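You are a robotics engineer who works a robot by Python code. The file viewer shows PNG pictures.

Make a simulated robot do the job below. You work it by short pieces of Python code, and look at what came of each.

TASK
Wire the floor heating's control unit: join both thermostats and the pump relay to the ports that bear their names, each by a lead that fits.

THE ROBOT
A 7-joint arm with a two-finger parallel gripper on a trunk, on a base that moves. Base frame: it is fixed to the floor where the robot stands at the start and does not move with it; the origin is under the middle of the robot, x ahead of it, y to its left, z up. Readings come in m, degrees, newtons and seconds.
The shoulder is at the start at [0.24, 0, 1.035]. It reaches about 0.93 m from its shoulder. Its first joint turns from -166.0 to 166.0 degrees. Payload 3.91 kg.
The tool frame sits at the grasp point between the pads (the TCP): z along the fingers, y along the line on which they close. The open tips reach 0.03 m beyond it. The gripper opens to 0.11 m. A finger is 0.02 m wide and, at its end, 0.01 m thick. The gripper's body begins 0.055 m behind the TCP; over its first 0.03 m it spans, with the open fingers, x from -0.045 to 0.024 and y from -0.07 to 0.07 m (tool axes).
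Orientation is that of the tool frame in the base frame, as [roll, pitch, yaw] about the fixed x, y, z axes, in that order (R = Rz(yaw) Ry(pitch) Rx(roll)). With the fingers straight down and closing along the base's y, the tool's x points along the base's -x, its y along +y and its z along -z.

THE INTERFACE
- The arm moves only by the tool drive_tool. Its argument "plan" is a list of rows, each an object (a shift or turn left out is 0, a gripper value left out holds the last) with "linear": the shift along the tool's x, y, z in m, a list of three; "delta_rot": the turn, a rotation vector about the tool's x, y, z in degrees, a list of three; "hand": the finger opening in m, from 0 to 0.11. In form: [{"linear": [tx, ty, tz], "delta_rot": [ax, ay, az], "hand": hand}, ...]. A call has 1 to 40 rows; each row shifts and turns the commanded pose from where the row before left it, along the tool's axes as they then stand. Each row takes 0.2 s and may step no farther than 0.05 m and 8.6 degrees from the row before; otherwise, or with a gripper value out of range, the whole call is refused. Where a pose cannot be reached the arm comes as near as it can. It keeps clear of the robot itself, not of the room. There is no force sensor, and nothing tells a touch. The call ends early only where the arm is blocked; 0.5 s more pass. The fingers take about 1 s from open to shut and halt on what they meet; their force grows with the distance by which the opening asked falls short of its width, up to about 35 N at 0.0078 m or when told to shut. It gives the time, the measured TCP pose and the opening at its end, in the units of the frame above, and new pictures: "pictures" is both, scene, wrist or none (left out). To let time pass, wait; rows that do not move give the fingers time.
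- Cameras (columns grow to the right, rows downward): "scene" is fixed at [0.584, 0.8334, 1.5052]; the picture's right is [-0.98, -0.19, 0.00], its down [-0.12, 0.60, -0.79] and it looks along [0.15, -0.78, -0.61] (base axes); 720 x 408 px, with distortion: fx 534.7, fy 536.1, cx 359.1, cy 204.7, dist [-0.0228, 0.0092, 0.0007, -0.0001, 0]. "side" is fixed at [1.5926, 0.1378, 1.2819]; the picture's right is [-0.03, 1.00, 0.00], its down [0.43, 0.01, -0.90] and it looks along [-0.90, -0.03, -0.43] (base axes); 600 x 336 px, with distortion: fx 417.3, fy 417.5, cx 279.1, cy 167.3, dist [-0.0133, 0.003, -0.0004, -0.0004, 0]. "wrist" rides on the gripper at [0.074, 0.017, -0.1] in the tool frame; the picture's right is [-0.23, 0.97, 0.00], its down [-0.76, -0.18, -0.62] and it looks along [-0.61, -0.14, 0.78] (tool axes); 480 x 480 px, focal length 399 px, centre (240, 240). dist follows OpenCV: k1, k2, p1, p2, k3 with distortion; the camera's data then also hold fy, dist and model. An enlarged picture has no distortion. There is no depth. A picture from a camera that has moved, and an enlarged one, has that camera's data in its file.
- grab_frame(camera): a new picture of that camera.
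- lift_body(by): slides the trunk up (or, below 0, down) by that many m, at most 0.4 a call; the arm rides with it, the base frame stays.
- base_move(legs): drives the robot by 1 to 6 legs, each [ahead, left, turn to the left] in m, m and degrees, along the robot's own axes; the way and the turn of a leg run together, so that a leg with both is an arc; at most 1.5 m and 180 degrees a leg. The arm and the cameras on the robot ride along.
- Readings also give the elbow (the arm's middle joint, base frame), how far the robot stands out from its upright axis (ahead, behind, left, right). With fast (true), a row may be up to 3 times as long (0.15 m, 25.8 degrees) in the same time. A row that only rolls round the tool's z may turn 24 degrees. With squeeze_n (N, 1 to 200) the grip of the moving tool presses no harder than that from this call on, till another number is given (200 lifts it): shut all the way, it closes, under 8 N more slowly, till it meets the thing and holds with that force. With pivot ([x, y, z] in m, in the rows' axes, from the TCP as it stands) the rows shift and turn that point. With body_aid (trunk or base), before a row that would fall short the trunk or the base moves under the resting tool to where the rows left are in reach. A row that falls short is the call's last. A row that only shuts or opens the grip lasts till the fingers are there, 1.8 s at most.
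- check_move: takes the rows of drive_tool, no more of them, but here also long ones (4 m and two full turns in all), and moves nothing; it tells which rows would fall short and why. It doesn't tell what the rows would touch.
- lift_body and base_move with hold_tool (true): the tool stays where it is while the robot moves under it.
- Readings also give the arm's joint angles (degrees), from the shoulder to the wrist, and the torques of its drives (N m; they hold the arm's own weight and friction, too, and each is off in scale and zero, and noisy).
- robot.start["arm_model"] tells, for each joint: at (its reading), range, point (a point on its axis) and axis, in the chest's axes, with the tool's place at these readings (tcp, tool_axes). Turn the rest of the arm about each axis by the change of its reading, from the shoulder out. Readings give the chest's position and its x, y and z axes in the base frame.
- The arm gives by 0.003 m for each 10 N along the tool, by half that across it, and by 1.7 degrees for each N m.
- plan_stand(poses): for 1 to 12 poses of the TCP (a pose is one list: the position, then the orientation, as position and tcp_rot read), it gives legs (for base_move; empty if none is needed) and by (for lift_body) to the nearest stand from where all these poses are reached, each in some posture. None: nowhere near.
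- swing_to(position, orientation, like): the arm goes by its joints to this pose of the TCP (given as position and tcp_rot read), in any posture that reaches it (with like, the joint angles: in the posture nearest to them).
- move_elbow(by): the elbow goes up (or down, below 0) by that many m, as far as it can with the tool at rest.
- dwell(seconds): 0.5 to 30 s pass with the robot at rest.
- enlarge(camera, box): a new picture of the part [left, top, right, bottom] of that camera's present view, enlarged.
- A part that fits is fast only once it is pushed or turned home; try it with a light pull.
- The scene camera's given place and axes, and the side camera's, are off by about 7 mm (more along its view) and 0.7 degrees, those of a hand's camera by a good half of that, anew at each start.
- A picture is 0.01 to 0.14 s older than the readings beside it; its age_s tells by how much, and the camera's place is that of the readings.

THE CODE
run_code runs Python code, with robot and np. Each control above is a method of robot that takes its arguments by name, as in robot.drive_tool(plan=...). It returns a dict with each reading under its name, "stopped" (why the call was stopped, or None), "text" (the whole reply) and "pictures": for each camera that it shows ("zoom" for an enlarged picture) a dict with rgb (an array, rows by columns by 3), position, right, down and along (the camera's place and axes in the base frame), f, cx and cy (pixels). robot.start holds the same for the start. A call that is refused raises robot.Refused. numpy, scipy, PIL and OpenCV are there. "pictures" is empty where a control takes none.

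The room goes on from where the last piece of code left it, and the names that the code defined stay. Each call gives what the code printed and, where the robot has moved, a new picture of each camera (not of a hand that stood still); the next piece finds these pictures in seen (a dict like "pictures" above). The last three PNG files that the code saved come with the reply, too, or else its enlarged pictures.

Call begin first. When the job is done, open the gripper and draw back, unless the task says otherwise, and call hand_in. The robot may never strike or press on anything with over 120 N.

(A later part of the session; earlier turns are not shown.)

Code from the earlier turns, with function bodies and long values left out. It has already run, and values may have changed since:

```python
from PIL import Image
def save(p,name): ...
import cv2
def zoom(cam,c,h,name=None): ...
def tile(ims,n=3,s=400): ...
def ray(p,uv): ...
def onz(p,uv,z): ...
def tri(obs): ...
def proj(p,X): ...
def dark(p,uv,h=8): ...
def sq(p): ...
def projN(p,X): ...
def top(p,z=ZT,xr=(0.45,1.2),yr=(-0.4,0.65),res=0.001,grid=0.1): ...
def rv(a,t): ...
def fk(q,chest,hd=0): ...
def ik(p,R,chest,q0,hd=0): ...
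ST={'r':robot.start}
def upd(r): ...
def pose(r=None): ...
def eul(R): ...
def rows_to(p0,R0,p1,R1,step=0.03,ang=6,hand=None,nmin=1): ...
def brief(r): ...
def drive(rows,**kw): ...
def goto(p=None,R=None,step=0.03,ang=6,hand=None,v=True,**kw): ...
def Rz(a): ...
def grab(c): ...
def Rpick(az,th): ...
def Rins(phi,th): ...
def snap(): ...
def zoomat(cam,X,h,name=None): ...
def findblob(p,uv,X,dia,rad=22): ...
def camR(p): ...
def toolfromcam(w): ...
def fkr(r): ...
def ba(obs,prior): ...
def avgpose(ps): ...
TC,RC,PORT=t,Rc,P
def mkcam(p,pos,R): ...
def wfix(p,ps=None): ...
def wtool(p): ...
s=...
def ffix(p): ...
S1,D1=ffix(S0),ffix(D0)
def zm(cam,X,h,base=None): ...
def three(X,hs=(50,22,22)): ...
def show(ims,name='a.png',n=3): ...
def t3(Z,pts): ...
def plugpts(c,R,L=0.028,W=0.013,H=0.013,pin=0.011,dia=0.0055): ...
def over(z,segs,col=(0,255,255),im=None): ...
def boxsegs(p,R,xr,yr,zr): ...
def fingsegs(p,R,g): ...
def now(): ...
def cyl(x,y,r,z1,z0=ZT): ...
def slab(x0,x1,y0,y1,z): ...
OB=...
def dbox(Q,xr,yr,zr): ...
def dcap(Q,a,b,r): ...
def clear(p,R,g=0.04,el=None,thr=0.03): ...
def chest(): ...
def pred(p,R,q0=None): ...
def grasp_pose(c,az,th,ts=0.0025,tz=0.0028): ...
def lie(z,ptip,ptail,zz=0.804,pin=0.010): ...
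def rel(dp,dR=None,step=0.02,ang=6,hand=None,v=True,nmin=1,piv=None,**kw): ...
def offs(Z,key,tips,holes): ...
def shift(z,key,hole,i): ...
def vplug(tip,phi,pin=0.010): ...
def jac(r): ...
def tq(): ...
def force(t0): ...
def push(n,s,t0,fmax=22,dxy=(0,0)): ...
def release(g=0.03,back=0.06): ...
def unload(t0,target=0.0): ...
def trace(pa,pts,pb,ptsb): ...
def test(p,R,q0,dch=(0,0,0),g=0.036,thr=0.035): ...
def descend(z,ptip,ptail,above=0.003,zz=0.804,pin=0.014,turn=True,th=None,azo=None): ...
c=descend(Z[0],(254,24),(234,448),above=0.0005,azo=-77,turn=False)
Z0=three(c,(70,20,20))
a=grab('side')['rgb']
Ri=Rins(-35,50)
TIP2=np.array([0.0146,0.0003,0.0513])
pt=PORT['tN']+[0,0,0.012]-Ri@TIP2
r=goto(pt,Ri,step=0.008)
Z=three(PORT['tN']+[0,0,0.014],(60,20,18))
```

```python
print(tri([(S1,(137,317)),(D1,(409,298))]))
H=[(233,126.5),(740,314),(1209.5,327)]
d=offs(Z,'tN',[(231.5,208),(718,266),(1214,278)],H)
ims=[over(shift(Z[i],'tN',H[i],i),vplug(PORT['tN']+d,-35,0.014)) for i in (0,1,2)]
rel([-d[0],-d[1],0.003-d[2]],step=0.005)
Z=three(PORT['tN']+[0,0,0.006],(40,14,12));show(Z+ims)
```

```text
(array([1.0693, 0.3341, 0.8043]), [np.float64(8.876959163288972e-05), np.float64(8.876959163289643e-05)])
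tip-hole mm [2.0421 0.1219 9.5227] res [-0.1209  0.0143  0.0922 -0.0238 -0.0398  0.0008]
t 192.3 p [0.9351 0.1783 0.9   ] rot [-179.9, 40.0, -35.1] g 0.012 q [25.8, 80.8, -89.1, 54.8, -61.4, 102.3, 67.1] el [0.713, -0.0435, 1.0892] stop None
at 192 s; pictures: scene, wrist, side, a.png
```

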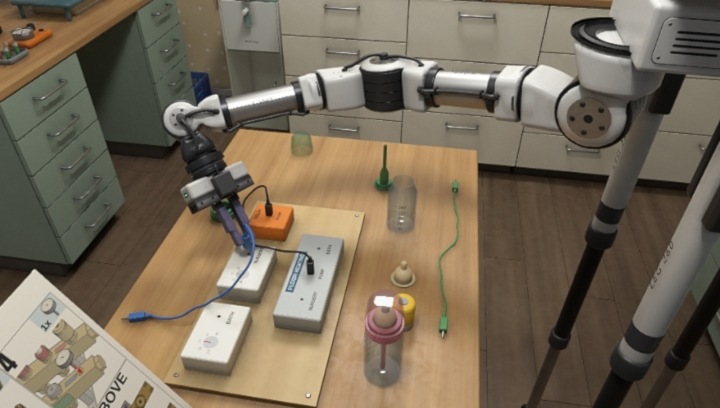

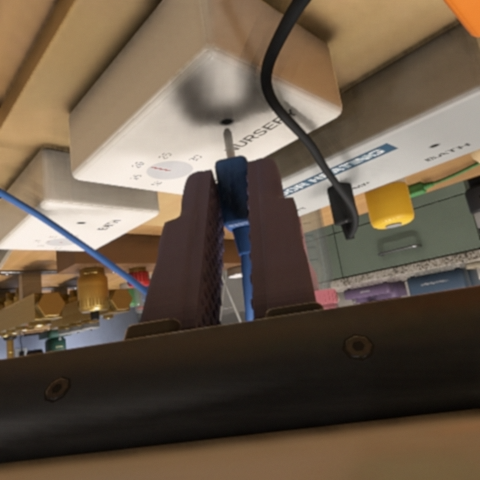

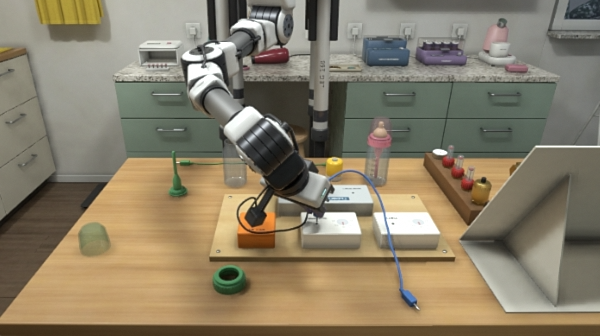

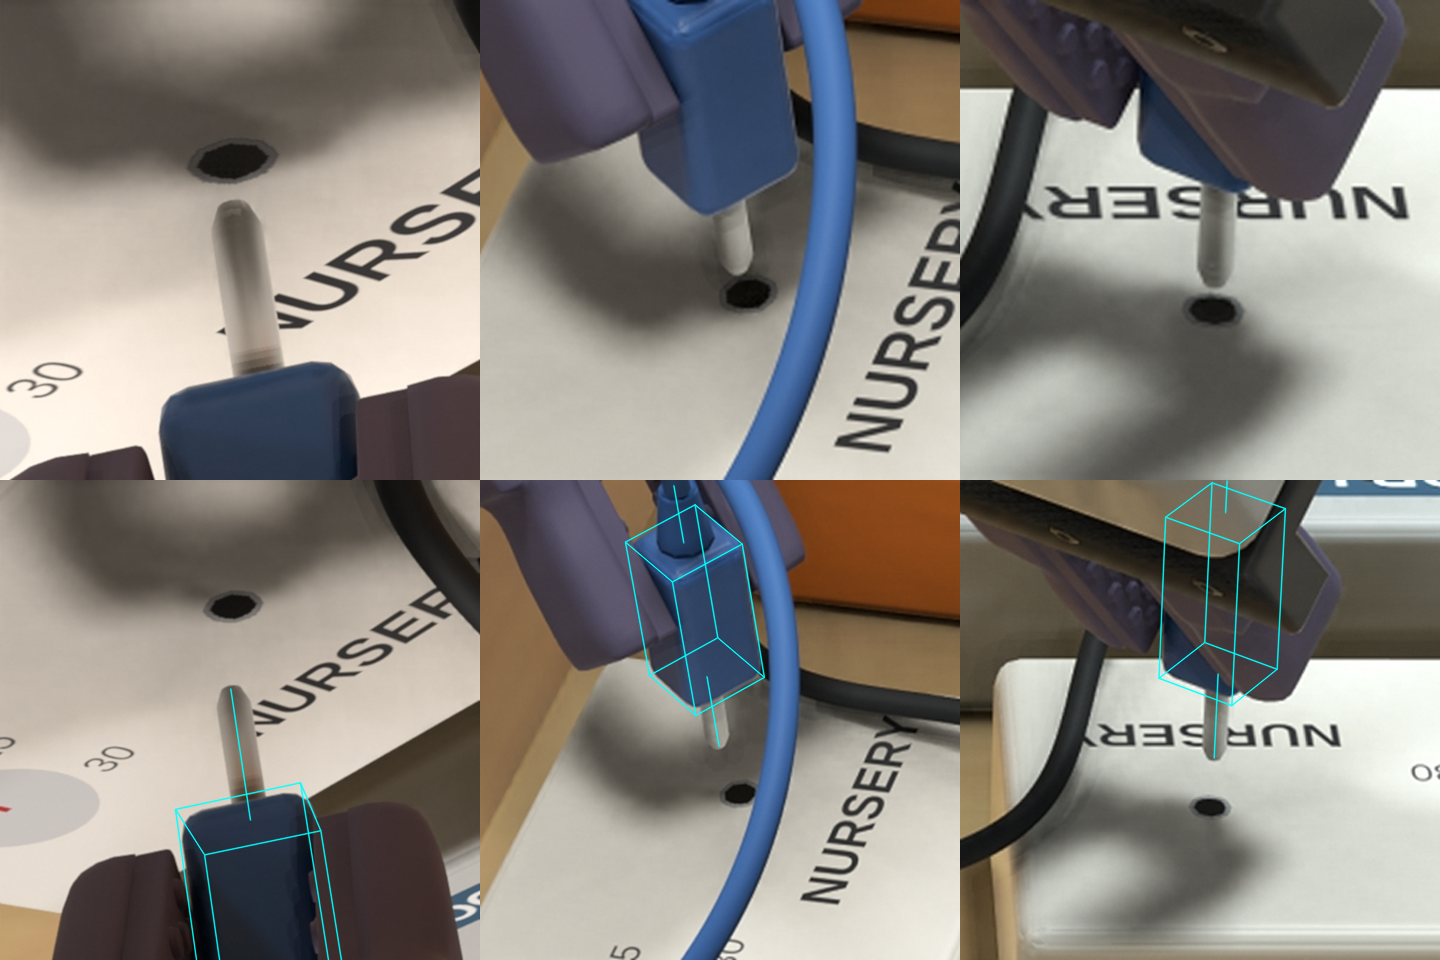

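```python
H=[(233,161),(748,293.5),(1213.5,310)]
d=offs(Z,'tN',[(232.5,204),(738.5,270),(1214.5,284)],H)
rel([-d[0],-d[1],-0.001]);t0=tq()
push(3,0.003,t0,fmax=9)
Z=three(PORT['tN']+[0,0,0.006],(40,14,12));show(Z)
```

```text
tip-hole mm [ 0.6146 -0.0022  3.2863] res [ 0.0433 -0.0212 -0.0059 -0.0398  0.0627  0.0224]
t 192.6 p [0.9353 0.1784 0.9003] rot [-179.8, 40.0, -35.1] g 0.012 q [25.8, 80.8, -89.1, 54.7, -61.4, 102.3, 67.1] el [0.711, -0.0426, 1.0898] stop None
[0.9353 0.1781 0.895 ] [-179.8, 40.0, -35.1] 0.012 F [ 0.1 -0.1 -0.7] None
[0.9368 0.1782 0.8947] [-179.7, 40.4, -35.0] 0.012 F [-1.2 -0.   4.1] None
[0.9345 0.1794 0.8902] [-179.7, 40.8, -34.7] 0.012 F [-5.  -0.4  3.1] None
at 195 s; pictures: scene, wrist, side, a.png
```

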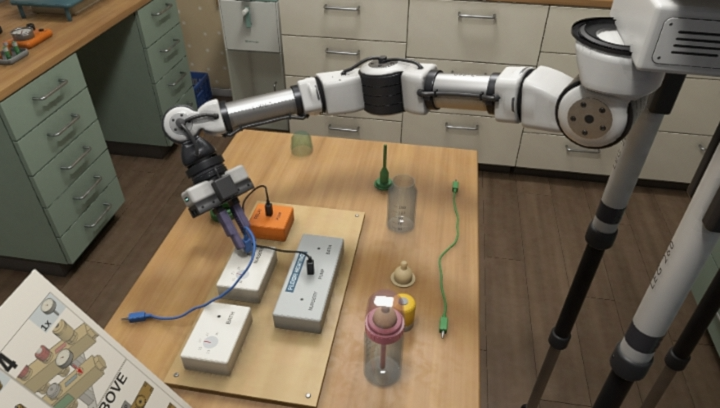

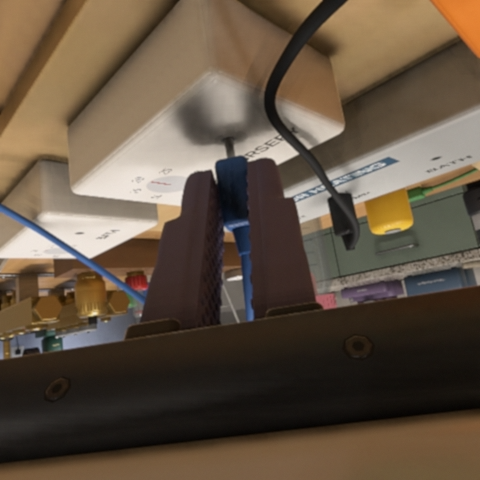

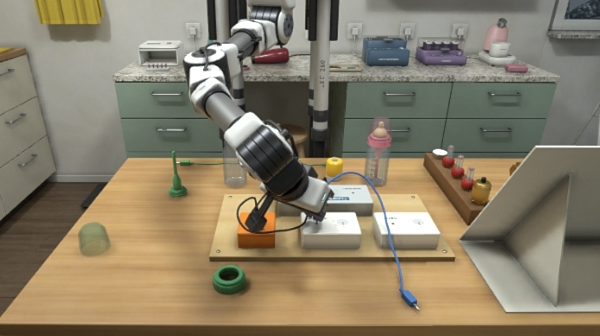

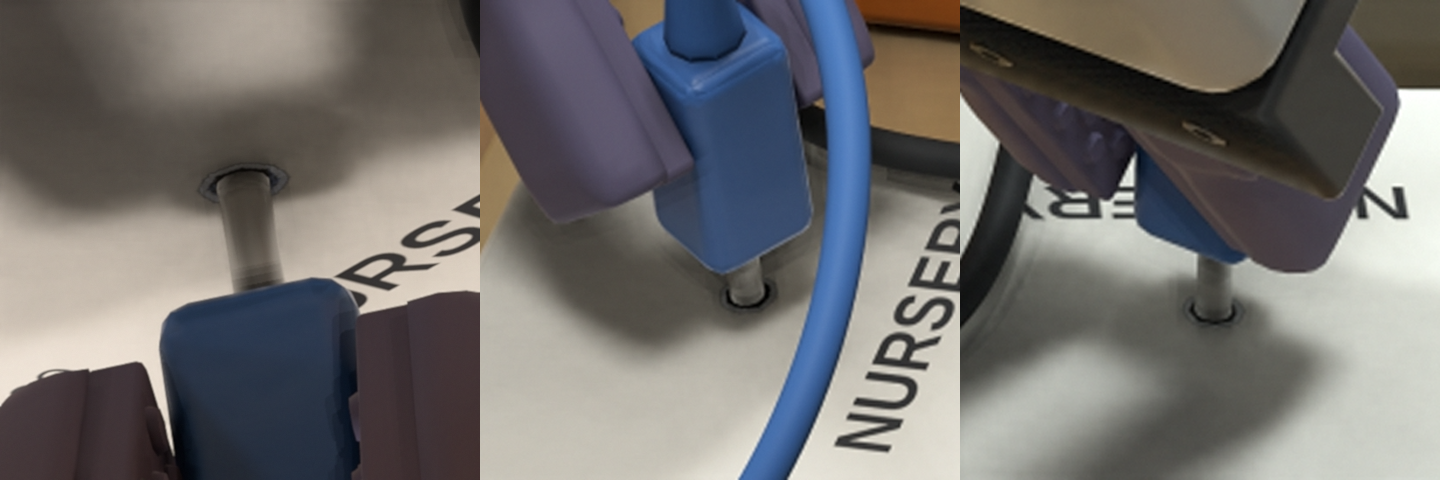

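```python
push(1,0.002,t0,dxy=(-0.0006,0))
push(10,0.002,t0,fmax=20)
Z=three(PORT['tN']+[0,0,0.006],(40,14,12));show(Z+[over(shift(Z[1],'tN',H[1],1),vplug(PORT['tN']-[0,0,0.014],-35,0.014))],n=2)
```

```text
[0.9362 0.1802 0.8893] [-179.5, 40.6, -34.5] 0.012 F [-1.9 -0.5  2.5] None
[0.9343 0.1787 0.8875] [-179.2, 40.5, -34.5] 0.012 F [0.2 1.5 4.6] None
[0.9347 0.1779 0.8866] [-179.3, 40.5, -34.5] 0.012 F [ 0.5 -0.1  7.2] None
[0.9341 0.1782 0.8869] [-179.4, 40.7, -34.5] 0.012 F [-2.  -0.3  8.9] None
[0.9352 0.1783 0.8846] [-179.2, 40.6, -34.5] 0.012 F [0.3 1.3 9.2] None
[0.9349 0.1785 0.8815] [-179.2, 40.6, -34.5] 0.012 F [-0.3 -0.5  9.8] None
[0.9349 0.1785 0.8814] [-179.2, 40.6, -34.5] 0.012 F [-0.2 -1.  12.1] None
[0.9352 0.1785 0.8812] [-179.4, 41.1, -34.5] 0.012 F [-3.6 -1.8 18.7] None
[0.9353 0.1785 0.8811] [-179.4, 41.1, -34.5] 0.012 F [-4.  -2.4 20.9] None
at 201 s; pictures: scene, wrist, side, a.png
```

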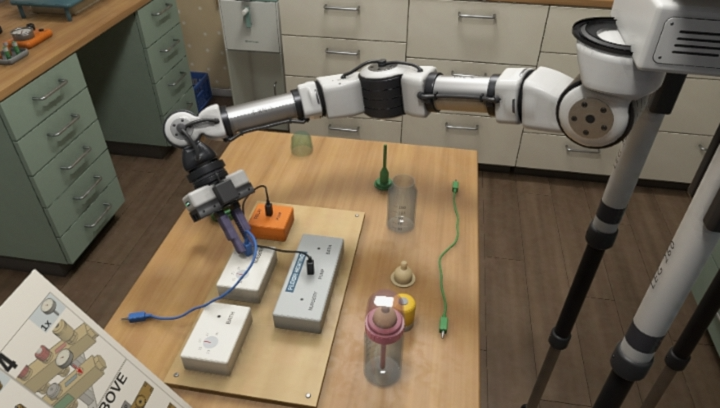

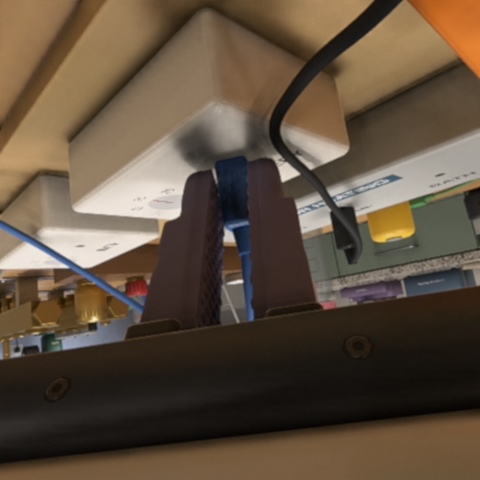

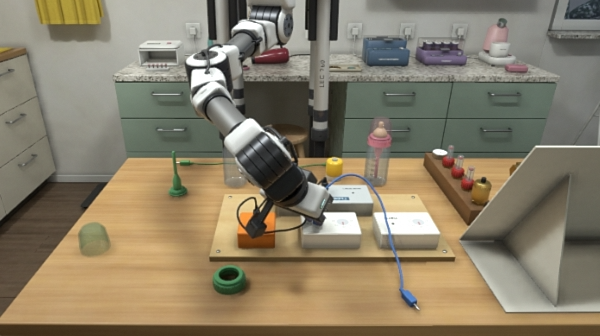

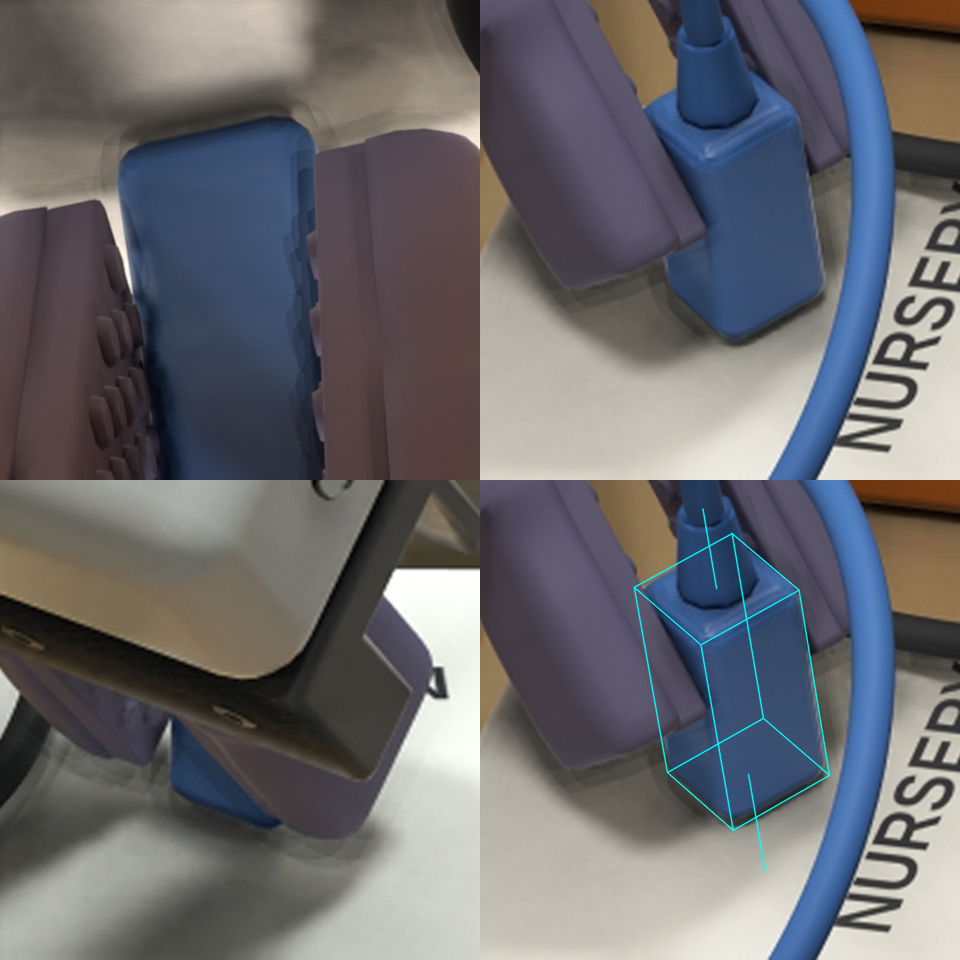

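```python
unload(t0,-3.5)
push(1,0.0012,t0)
release(0.024,0.04)
r=rel([-0.02,0,0.10],step=0.02)
r=goto([0.97,0.2,1.06],Rpick(-10,5),step=0.02)
r=goto([1.03,0.31,1.0],Rpick(25,30),step=0.02,hand=0.04)
Z=three([1.069,0.334,0.804],(50,22,22));show(Z)
```

```text
[0.9352 0.1785 0.8812] [-179.3, 41.0, -34.5] 0.012 F [-0.1 -0.1 14.5] None
[0.9351 0.1785 0.8812] [-179.4, 40.8, -34.6] 0.012 F [0.1 0.3 8.7] None
[0.935  0.1786 0.8813] [-179.6, 40.5, -34.7] 0.012 F [0.9 0.4 2.5] None
[0.9348 0.1787 0.8814] [-179.5, 40.2, -34.7] 0.012 F [ 1.   0.5 -1.2] None
[0.9348 0.1787 0.8814] [-179.5, 40.2, -34.7] 0.012 F [ 0.7  0.1 -1. ] None
[0.9348 0.1788 0.8815] [-179.5, 40.2, -34.8] 0.012 F [ 0.9  0.3 -3.6] None
[0.9348 0.1788 0.8815] [-179.6, 40.2, -34.6] 0.012 F [-0.4 -0.8 -0.9] None
t 206.8 p [0.9564 0.1646 0.9138] rot [-179.5, 40.2, -34.6] g 0.0239 q [22.5, 82.4, -88.7, 45.8, -61.2, 105.9, 62.2] el [0.7212, -0.0235, 1.0974] stop None
t 208.5 p [0.9364 0.1632 1.0114] rot [-179.6, 40.2, -34.6] g 0.0239 q [28.0, 90.9, -87.3, 57.1, -52.8, 108.2, 71.3] el [0.7114, -0.0566, 1.15] stop None
t 210.9 p [0.9701 0.201  1.0592] rot [180.0, -5.0, -10.1] g 0.0239 q [28.3, 105.0, -90.0, 78.9, -79.6, 90.5, 61.1] el [0.7018, -0.0515, 1.2378] stop None
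  err mm [ 0.1  1.  -0.8] deg [-0.   0.  -0.1]
t 212.9 p [1.0308 0.3113 1.0014] rot [-179.9, -29.9, 25.1] g 0.0395 q [22.3, 97.6, -93.7, 81.6, -100.1, 63.2, 38.7] el [0.7242, -0.0257, 1.189] stop None
  err mm [0.8 1.3 1.4] deg [0.0362 0.1273 0.1499]
at 213 s; pictures: scene, wrist, side, a.png
```

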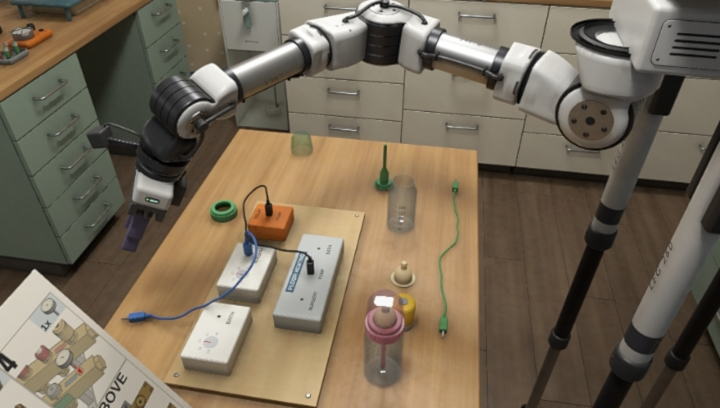

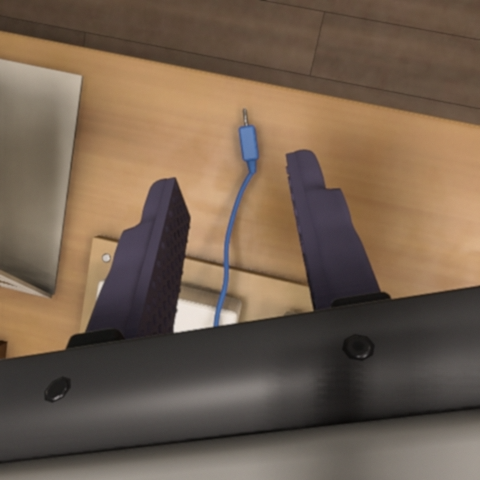

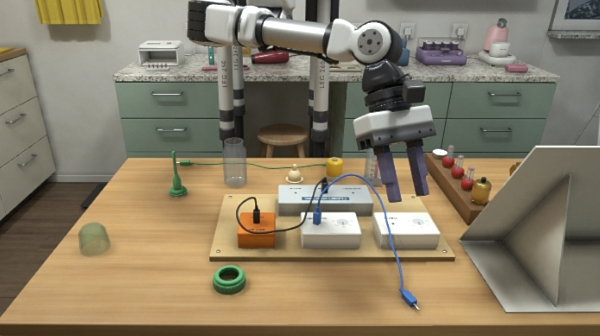

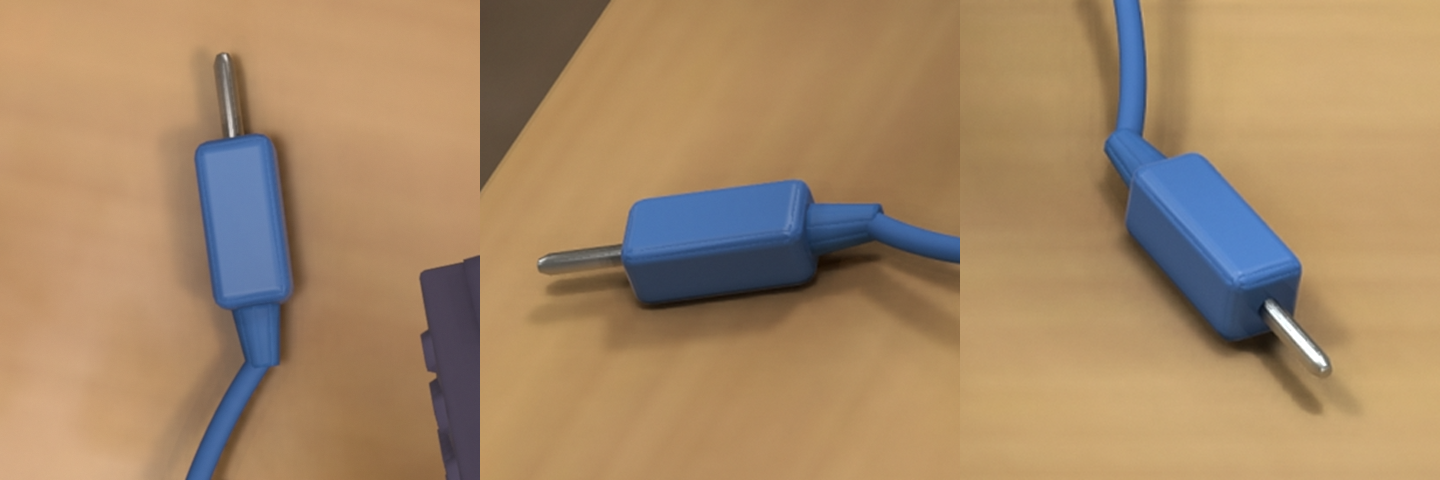

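```python
tip=t3(Z,[(222,52),(538,265),(1325,371)]);tail=t3(Z,[(263,364),(878,222),(1122,140)])
azB=np.degrees(np.arctan2(*(tip-tail)[1::-1]));u=Rz(azB)[:,0];cB_=tail+u*0.023;print(np.linalg.norm(tip-tail),azB,cB_);cB_[2]=0.804
OB['plug_tN']=cyl(*PORT['tN'][:2],0.008,0.885,0.846)
for th in (50,45,42):
  for a in (azB,azB+15,azB+25):
    print(th,round(a),end=' ');test(*grasp_pose(cB_,a,th),ST['r']['joint angles'])
```

```text
[1.0959 0.3439 0.8042] [1.5932 1.2293 0.6613]
[1.0488 0.3258 0.804 ] [1.55   1.2068 0.7305]
0.05046962504997695 21.110310448494268 [1.0703 0.334  0.804 ]
50 21 [  23.   73.  -98.   82. -150.   46.   62.] 0.0 [ 0.7061 -0.024   1.0334] ['tB/motor 0', 'table/tip 1', 'tN/motor 6', 'tB/body 8', 'board/motor 16', 'table/fing 18', 'tN/wrist 24', 'tB/wrist 25', 'tN/body 27', 'board/body 28', 'table/motor 28']
50 36 [  26.   74. -100.   80. -133.   33.   38.] 0.0 [ 0.7027 -0.0431  1.0431] ['table/tip 1', 'tB/body 5', 'tN/motor 7', 'tB/motor 11', 'board/motor 18', 'table/fing 18', 'plug_tN/wrist 19', 'tN/wrist 23', 'board/body 25', 'table/motor 28', 'tN/body 28', 'plug_tN/fore 29']
50 46 [  26.   77. -103.   76. -110.   25.   13.] 0.0 [ 0.7062 -0.0459  1.0591] ['table/tip 1', 'tN/motor 4', 'tB/body 6', 'plug_tN/wrist 16', 'table/fing 18', 'board/motor 21', 'board/body 25', 'tN/body 25', 'tN/wrist 25', 'plug_tN/fore 27', 'table/motor 28', 'tB/motor 29']
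45 21 [  21.   77. -100.   80. -140.   47.   59.] 0.0 [ 0.7163 -0.0145  1.0583] ['table/tip 2', 'tB/motor 5', 'tB/body 16', 'tN/motor 17', 'table/fing 20', 'board/motor 25', 'board/body 34']
45 36 [  24.   79. -102.   77. -123.   35.   35.] 0.0 [ 0.7134 -0.0315  1.0671] ['table/tip 2', 'tB/motor 12', 'tB/body 12', 'tN/motor 17', 'table/fing 20', 'board/motor 26', 'board/body 32', 'tN/wrist 35']
45 46 [  25.   78. -101.   74. -106.   32.   10.] 0.0 [ 0.7115 -0.0353  1.0646] ['table/tip 2', 'tB/body 12', 'tN/motor 14', 'table/fing 20', 'board/motor 29', 'tB/motor 29', 'board/body 31', 'plug_tN/wrist 33']
42 21 [  20.   79. -102.   78. -133.   47.   57.] 0.0 [ 0.7213 -0.0075  1.0713] ['table/tip 2', 'tB/motor 11', 'tB/body 21', 'table/fing 22', 'tN/motor 23', 'board/motor 30']
42 36 [  22.   80. -103.   76. -118.   37.   32.] 0.0 [ 0.718  -0.0235  1.0768] ['table/tip 2', 'tB/motor 15', 'tB/body 16', 'table/fing 22', 'tN/motor 24', 'board/motor 31']
42 46 [  23.   78. -100.   72. -104.   35.    8.] 0.0 [ 0.7147 -0.0277  1.0677] ['table/tip 2', 'tB/body 16', 'tN/motor 20', 'table/fing 22', 'tB/motor 30', 'board/motor 34']
at 213 s; pictures: none, as the robot has not moved
```

```python
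za=ffix(robot.enlarge(camera='scene',box=[110,200,330,340])['pictures']['zoom']);zb=ffix(robot.enlarge(camera='side',box=[260,165,480,315])['pictures']['zoom'])
def cmask(p,col):
    h=cv2.cvtColor(np.asarray(p['rgb']).astype(np.uint8),cv2.COLOR_RGB2HSV).astype(int)
    lo,hi={'blue':(104,120),'green':(50,80)}[col];return (h[...,0]>=lo)&(h[...,0]<=hi)&(h[...,1]>110)&(h[...,2]>70)
def carve(ps,col,xr,yr,zr,res=0.002):
    X=np.stack(np.meshgrid(np.arange(*xr,res),np.arange(*yr,res),np.arange(*zr,res),indexing='ij'),-1).reshape(-1,3)
    for p in ps:
        m=cmask(p,col);uv=np.round(projN(p,X)).astype(int);ok=(uv[:,0]>=0)&(uv[:,1]>=0)&(uv[:,0]<m.shape[1])&(uv[:,1]<m.shape[0]);X=X[ok];uv=uv[ok];X=X[m[uv[:,1],uv[:,0]]]
    return X
B=carve([za,zb],'blue',(0.85,1.05),(0.15,0.36),(0.798,0.97));print(len(B))
import matplotlib;matplotlib.use('Agg');import matplotlib.pyplot as plt
fig,ax=plt.subplots(figsize=(6,6));s=ax.scatter(B[:,1],B[:,0],c=B[:,2],s=4);ax.invert_xaxis();ax.set_aspect(1);plt.colorbar(s);ax.grid();fig.savefig('a.png')
OB['blue']=B
for th in (45,42):
  for a in (azB,azB+15,azB+25,azB+35):
    print(th,round(a),end=' ');test(*grasp_pose(cB_,a,th),ST['r']['joint angles'],thr=0.025)
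```

```text
1494
Traceback (most recent call last):
  File "code57", line 11, in <module>
    import matplotlib;matplotlib.use('Agg');import matplotlib.pyplot as plt
    ^^^^^^^^^^^^^^^^^
ModuleNotFoundError: No module named 'matplotlib'
at 213 s; pictures: 397_zoom.png, 398_zoom.png
```

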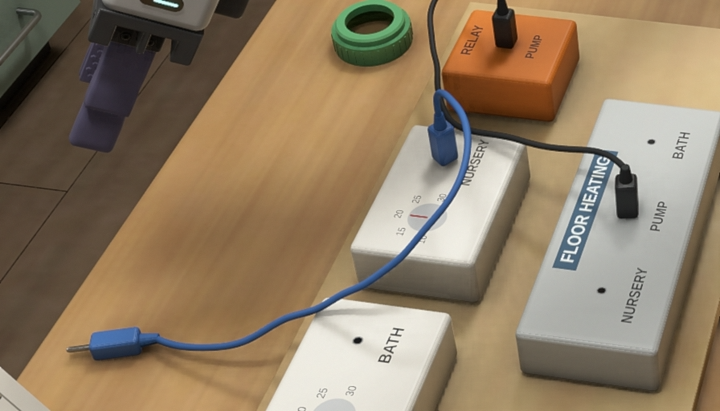

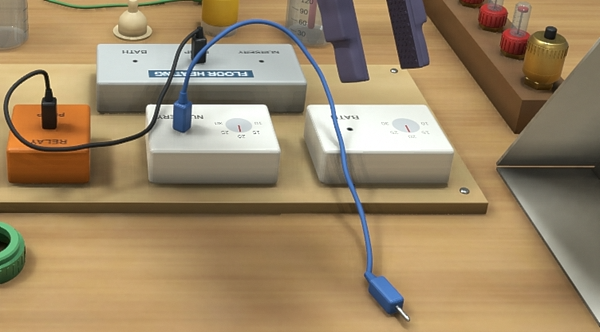

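```python
from scipy.cluster.vq import kmeans2
cs,_=kmeans2(B,18,minit='++',seed=1);print(cs[np.argsort(cs[:,0]+cs[:,1])])
OB['blue']=B
for th in (45,42):
  for a in (azB,azB+15,azB+25,azB+35):
    print(th,round(a),end=' ');test(*grasp_pose(cB_,a,th),ST['r']['joint angles'],thr=0.025)
```

```text
[[0.9007 0.1941 0.8792]
 [0.9047 0.1927 0.8604]
 [0.9058 0.1917 0.845 ]
 [0.9057 0.1998 0.9027]
 [0.9174 0.1907 0.8512]
 [0.921  0.1876 0.8625]
 [0.9177 0.1915 0.8817]
 [0.9168 0.1925 0.8695]
 [0.8993 0.2136 0.9177]
 [0.8883 0.232  0.9274]
 [0.879  0.2588 0.9294]
 [0.876  0.2918 0.9084]
 [0.9043 0.3144 0.8789]
 [0.9332 0.3205 0.8569]
 [0.9606 0.3234 0.8394]
 [0.9889 0.33   0.8218]
 [1.0173 0.3318 0.8111]
 [1.0432 0.3279 0.8055]]
45 21 [  21.   77. -100.   80. -140.   47.   59.] 0.0 [ 0.7163 -0.0145  1.0583] ['blue/wrist -7', 'blue/fore -5', 'blue/motor 1', 'table/tip 2', 'tB/motor 5', 'blue/tip 7', 'blue/fing 8', 'tB/body 16', 'tN/motor 17', 'blue/body 19', 'table/fing 20']
45 36 [  24.   79. -102.   77. -123.   35.   35.] 0.0 [ 0.7134 -0.0315  1.0671] ['table/tip 2', 'blue/wrist 2', 'blue/fore 4', 'blue/tip 6', 'blue/fing 9', 'tB/motor 12', 'tB/body 12', 'blue/body 14', 'blue/motor 16', 'tN/motor 17', 'table/fing 20']
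45 46 [  25.   78. -101.   74. -106.   32.   10.] 0.0 [ 0.7115 -0.0353  1.0646] ['table/tip 2', 'blue/tip 4', 'blue/body 8', 'blue/fing 8', 'tB/body 12', 'tN/motor 14', 'blue/wrist 16', 'blue/fore 19', 'table/fing 20']
45 56 [ 24.  72. -92.  68. -94.  38. -18.] 0.0 [ 0.7042 -0.0307  1.0342] ['table/tip 2', 'blue/tip 3', 'blue/fing 8', 'blue/body 11', 'tB/body 15', 'table/fing 20', 'tN/motor 23']
42 21 [  20.   79. -102.   78. -133.   47.   57.] 0.0 [ 0.7213 -0.0075  1.0713] ['table/tip 2', 'blue/wrist 5', 'blue/motor 6', 'blue/fore 7', 'blue/tip 8', 'blue/fing 10', 'tB/motor 11', 'tB/body 21', 'table/fing 22', 'blue/body 23', 'tN/motor 23']
42 36 [  22.   80. -103.   76. -118.   37.   32.] 0.0 [ 0.718  -0.0235  1.0768] ['table/tip 2', 'blue/tip 7', 'blue/fing 10', 'blue/wrist 13', 'blue/fore 15', 'tB/motor 15', 'tB/body 16', 'blue/motor 17', 'blue/body 18', 'table/fing 22', 'tN/motor 24']
42 46 [  23.   78. -100.   72. -104.   35.    8.] 0.0 [ 0.7147 -0.0277  1.0677] ['table/tip 2', 'blue/tip 5', 'blue/fing 10', 'blue/body 12', 'tB/body 16', 'tN/motor 20', 'table/fing 22']
42 56 [ 23.  73. -92.  67. -93.  41. -17.] 0.0 [ 0.7092 -0.0233  1.0423] ['table/tip 2', 'blue/tip 3', 'blue/fing 10', 'blue/body 12', 'tB/body 19', 'table/fing 22']
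at 213 s; pictures: none, as the robot has not moved
```

```python
TH2=45;AZ=39
pg,Rg=grasp_pose(cB_,AZ,TH2)
r=goto(pg+[0,0,0.10],Rg,step=0.02,ang=5,hand=0.038);print(clear(*pose(),0.04,r['elbow'],0.05))
r=goto(pg+[0,0,0.03],Rg,step=0.012);print(clear(*pose(),0.04,r['elbow'],0.05))
Z=three(cB_,(70,30,30));show(Z)
```

```text
t 214.7 p [1.054  0.3192 0.9281] rot [179.9, -45.0, 38.9] g 0.0376 q [26.7, 86.9, -97.0, 83.0, -111.6, 40.7, 27.8] el [0.7147, -0.0485, 1.1235] stop None
  err mm [-0.8965 -2.3918 -0.9739] deg [-0.055  -0.0445 -0.1707]
[]
t 216.2 p [1.054  0.3228 0.8596] rot [179.8, -45.0, 38.9] g 0.0376 q [25.0, 80.9, -100.2, 79.0, -117.3, 36.3, 28.5] el [0.7135, -0.0374, 1.0795] stop None
  err mm [-0.8965  1.2082  0.5261] deg [-0.11   -0.0889 -0.2414]
['blue/wrist 24', 'blue/tip 27', 'tB/motor 29', 'tB/body 31', 'table/tip 32', 'blue/fore 32', 'blue/motor 33', 'blue/body 37', 'tN/motor 38', 'blue/fing 39']
at 216 s; pictures: scene, wrist, side, a.png
```

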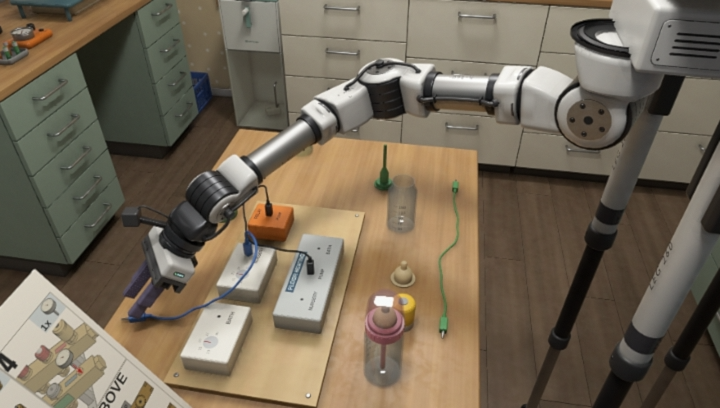

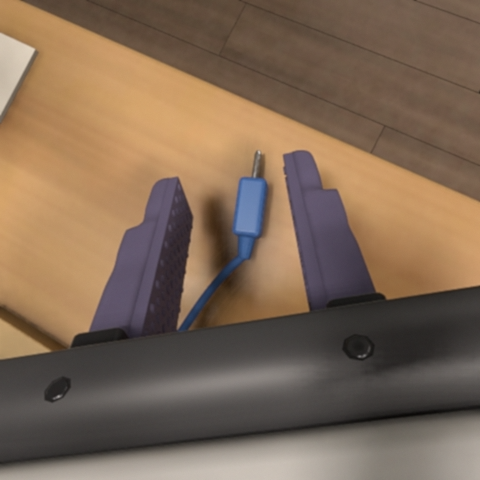

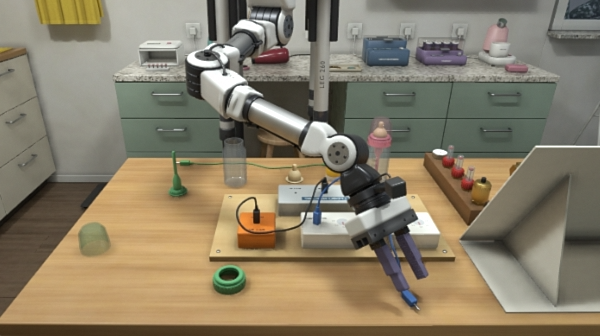

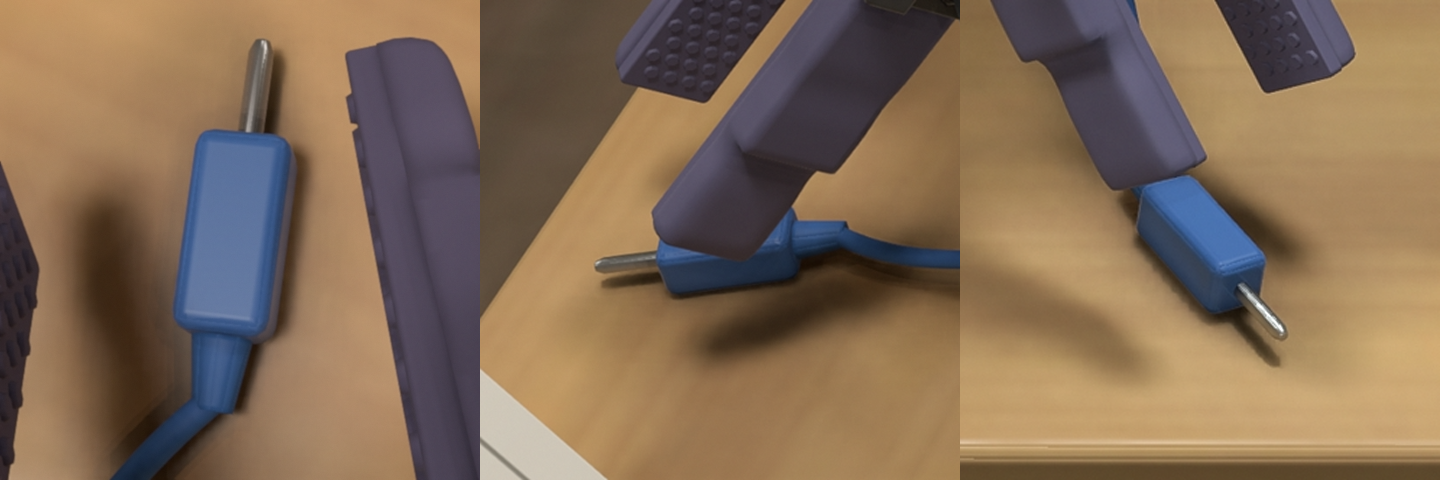

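```python
def grasp_pose(c,az,th):
    ts=0.0089-0.01*np.cos(np.radians(th));tz=-0.0049+0.01*np.sin(np.radians(th))
    R=Rpick(az,th);T=np.array(c)+Rz(az)@[ts,0,tz];return T-R[:,2]*0.0315,R
t0=tq()
c=descend(Z[0],(261,39),(214,407),above=0.005,azo=AZ,th=TH2,pin=0.0145)
print(force(t0),clear(*pose(),0.04,ST['r']['elbow'],0.03))
Z=three(c,(70,20,20));show(Z+[zm('scene',[0.97,0.3,0.85],40)],n=2)
```

```text
len 0.050512613007787595 c [1.0702 0.3351 0.804 ] az 21.977943357168755
d [ 0.0009 -0.0013 -0.026 ] dR [0.0492 0.0526 0.1498]
t 217.5 p [1.0566 0.3218 0.8342] rot [-179.9, -45.0, 39.4] g 0.0376 q [24.4, 78.7, -101.2, 76.7, -117.8, 34.1, 26.8] el [0.7107, -0.0315, 1.0674] stop None
left [-0.0025 -0.     -0.005 ]
[ 1.7175  1.0972 -1.6726] ['table/tip 7', 'blue/tip 10', 'blue/wrist 11', 'blue/fore 13', 'blue/fing 14', 'tB/body 16', 'blue/body 17', 'tB/motor 20', 'tN/motor 21', 'blue/motor 23', 'table/fing 26']
at 217 s; pictures: scene, wrist, side, a.png
```

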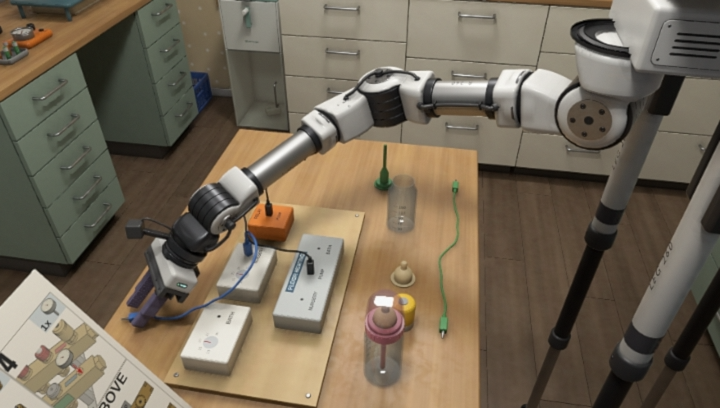

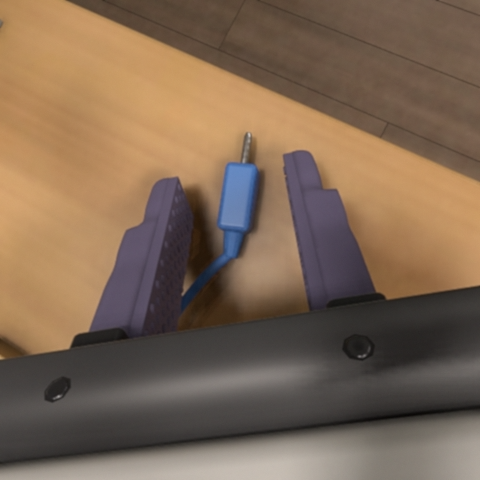

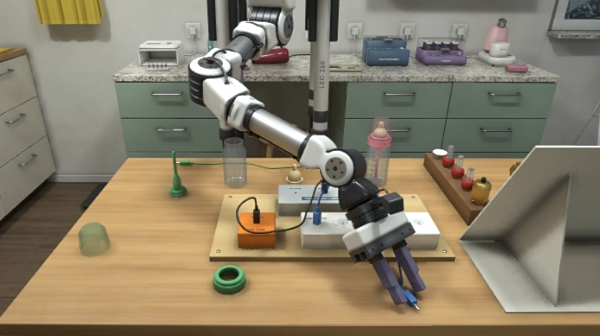

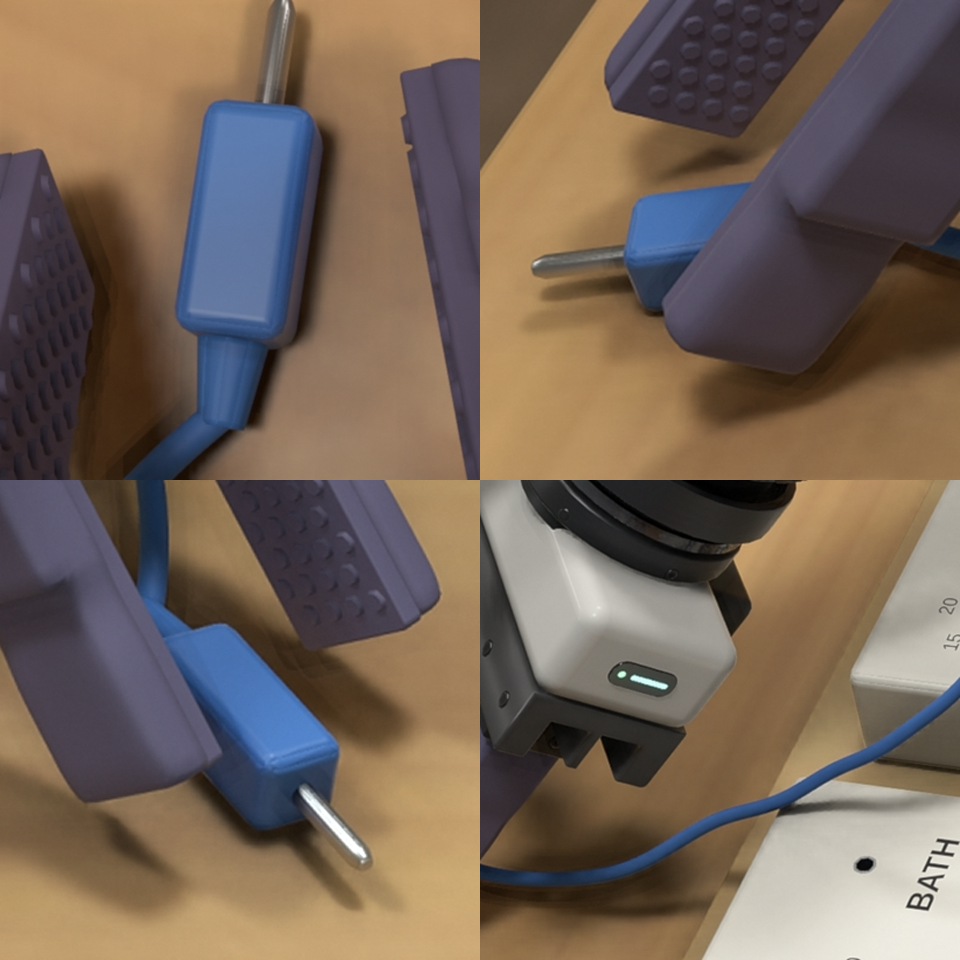

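```python
c=descend(Z[0],(282,-6),(224,426),above=0.0005,azo=AZ,th=TH2,pin=0.0145,turn=False)
r=drive([{'hand':0.024},{},{'hand':0.018},{},{'hand':0.014},{},{'hand':0.0},{},{}]);brief(r)
rel([0,0,0.03],step=0.01)
Z=three(c+[0,0,0.03],(80,20,20));show(Z)
```

```text
len 0.050972966817054245 c [1.0722 0.3349 0.804 ] az 22.273118169538204
d [-0.0007 -0.0007 -0.0045] dR [ 0.0533  0.0001 -0.3816]
t 218.0 p [1.0555 0.3199 0.8305] rot [-179.9, -45.0, 39.3] g 0.0376 q [24.6, 78.3, -101.4, 76.6, -118.2, 33.9, 26.9] el [0.7088, -0.0339, 1.0669] stop None
left [ 0.0009  0.0015 -0.0014]
t 220.5 p [1.0554 0.32   0.8305] rot [-179.9, -45.0, 39.3] g 0.0117 q [24.6, 78.3, -101.4, 76.6, -118.2, 33.9, 26.8] el [0.7088, -0.0339, 1.0669] stop None
t 221.7 p [1.0569 0.3205 0.8595] rot [-179.9, -45.0, 39.3] g 0.0117 q [25.1, 81.1, -100.6, 78.5, -115.8, 35.5, 26.9] el [0.7149, -0.0388, 1.0831] stop None
at 222 s; pictures: scene, wrist, side, a.png
```

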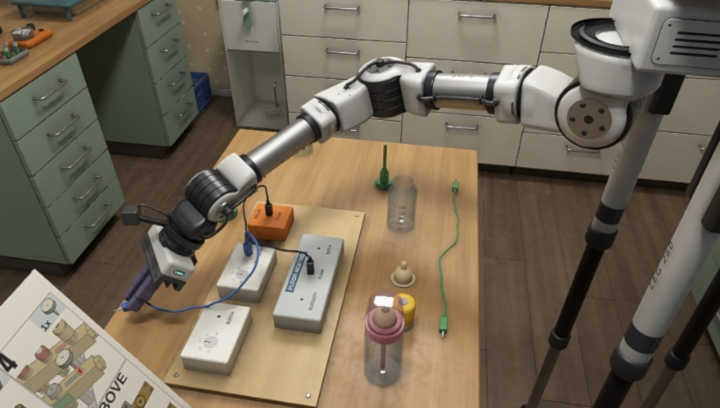

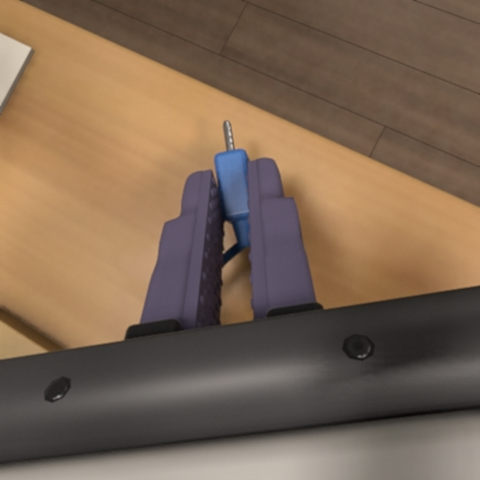

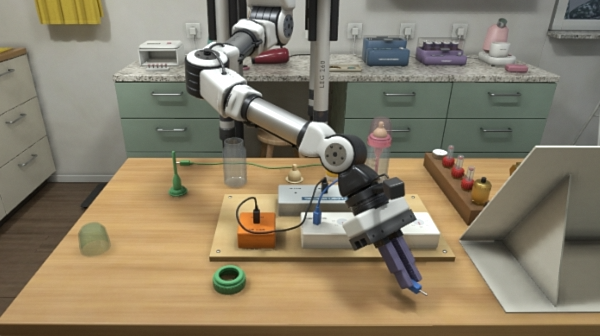

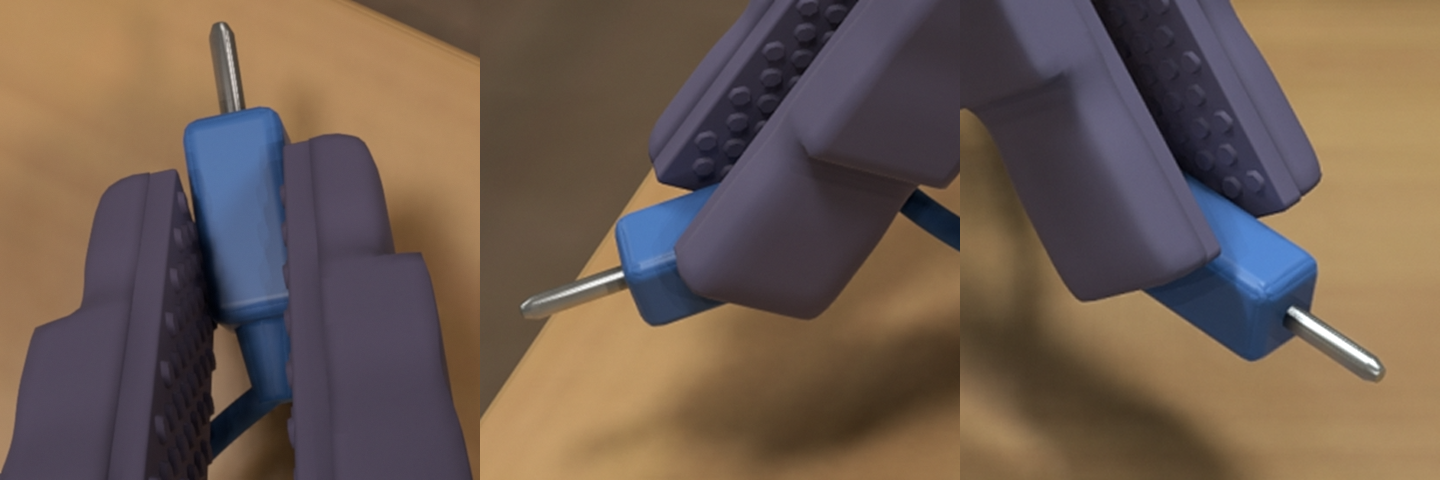

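```python
p,R=now()
tip=t3(Z,[(221,22),(524,311),(1380,374)]);base=t3(Z,[None,(626,277),(1292,316)]);tip2=t3(Z,[None,(524,311),(1380,374)])
TIP3=R.T@(tip-p);u=R.T@(tip2-base);print(TIP3,u/np.linalg.norm(u),np.degrees(np.arctan2(u[2],u[0])))
r=goto([1.02,0.30,0.97],Rpick(42,30),step=0.012,ang=4)
r=goto([0.93,0.28,1.07],Rpick(65,0),step=0.012,ang=4)
a=grab('side')['rgb'];b=grab('scene')['rgb']
r=goto([0.83,0.29,1.05],Rins(92,55),step=0.012,ang=4)
Image.fromarray(a.astype(np.uint8)).save('a.png');Image.fromarray(b.astype(np.uint8)).save('b.png')
```

```text
[1.095  0.3513 0.8339] [1.7862 1.5381 0.4178]
[1.0834 0.3429 0.8332] [0.163 0.163]
[1.0937 0.3512 0.8332] [0.1863 0.1863]
[0.0166 0.0004 0.053 ] [0.7076 0.0137 0.7064] 44.95095674124734
t 224.2 p [1.0186 0.3006 0.9702] rot [179.8, -30.1, 41.8] g 0.0117 q [26.5, 94.1, -94.3, 83.4, -94.5, 57.4, 17.9] el [0.7165, -0.0501, 1.1704] stop None
  err mm [-1.4  0.6  0.2] deg [-0.0621 -0.19   -0.3002]
t 227.0 p [0.9308 0.2799 1.0709] rot [-179.8, 0.4, 65.2] g 0.0117 q [20.5, 106.6, -90.5, 78.3, -73.5, 93.1, -7.0] el [0.712, -0.0066, 1.2471] stop None
  err mm [ 0.8 -0.1  0.9] deg [-0.2786  0.3498  0.1993]
t 229.7 p [0.8298 0.2891 1.051 ] rot [179.6, 34.5, 91.5] g 0.0117 q [8.3, 112.0, -101.8, 90.0, -76.6, 112.5, -15.2] el [0.7175, 0.0643, 1.2754] stop None
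  err mm [-0.2 -0.9  1. ] deg [ 0.5098 -0.3132 -0.272 ]
at 230 s; pictures: scene, wrist, side, a.png, b.png
```

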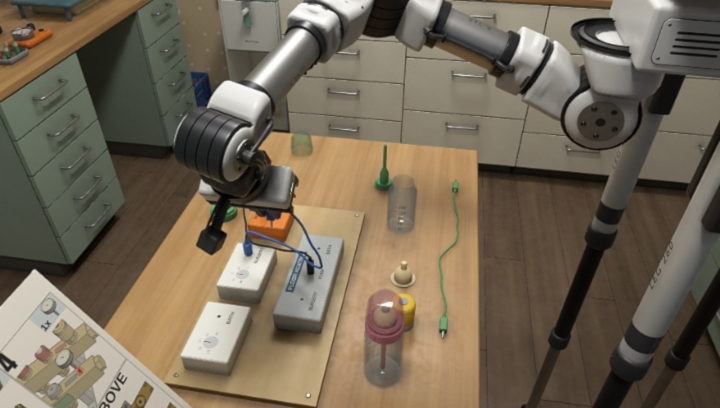

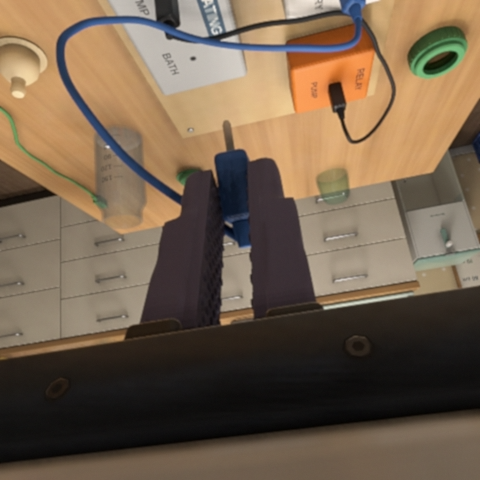

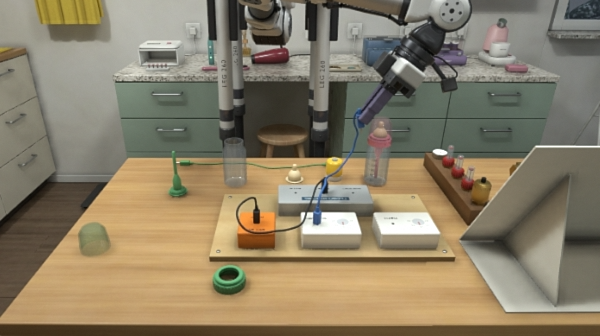

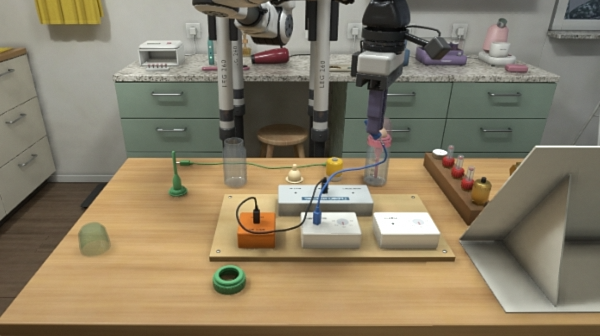

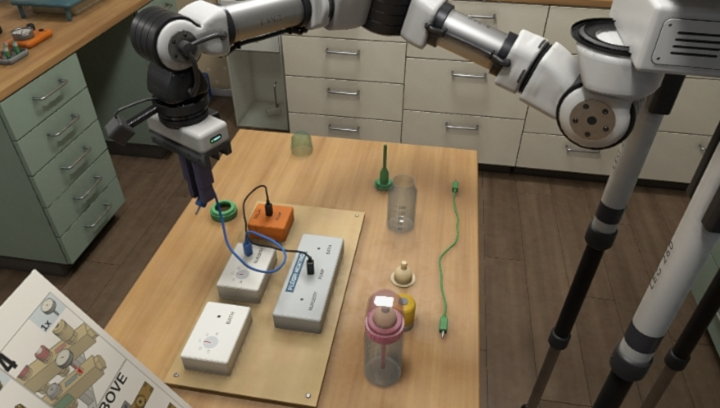

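```python
Ri=Rins(92,45)
pt=PORT['cN']+[0,0,0.012]-Ri@TIP3
print(clear(pt-[0,0,0.026],Ri,0.03,pred(pt,Ri)[2],0.04))
r=goto(pt+[0.01,0.01,0.08],Ri,step=0.012,ang=4)
a=grab('wrist')['rgb']
r=goto(pt+[0.0,0.005,0.035],Ri,step=0.01,ang=4)
Image.fromarray(a.astype(np.uint8)).save('a.png')
```

```text
['ctl/tip 6', 'ctl/fing 24', 'rack/cam 31', 'blue/body 32']
t 231.7 p [0.803  0.3114 0.9841] rot [-179.7, 45.2, 92.3] g 0.0117 q [-2.7, 110.8, -115.3, 88.5, -74.4, 111.6, -10.4] el [0.7175, 0.1275, 1.2552] stop None
  err mm [-0.9567  0.2218 -2.9672] deg [-0.2078  0.2041  0.0875]
t 233.2 p [0.7956 0.3069 0.9426] rot [179.6, 44.7, 91.8] g 0.0117 q [-2.5, 107.5, -117.3, 90.6, -76.5, 108.2, -7.1] el [0.7249, 0.1264, 1.2347] stop None
  err mm [1.6433 0.7218 0.5328] deg [ 0.3092 -0.2735  0.0821]
at 233 s; pictures: scene, wrist, side, a.png
```

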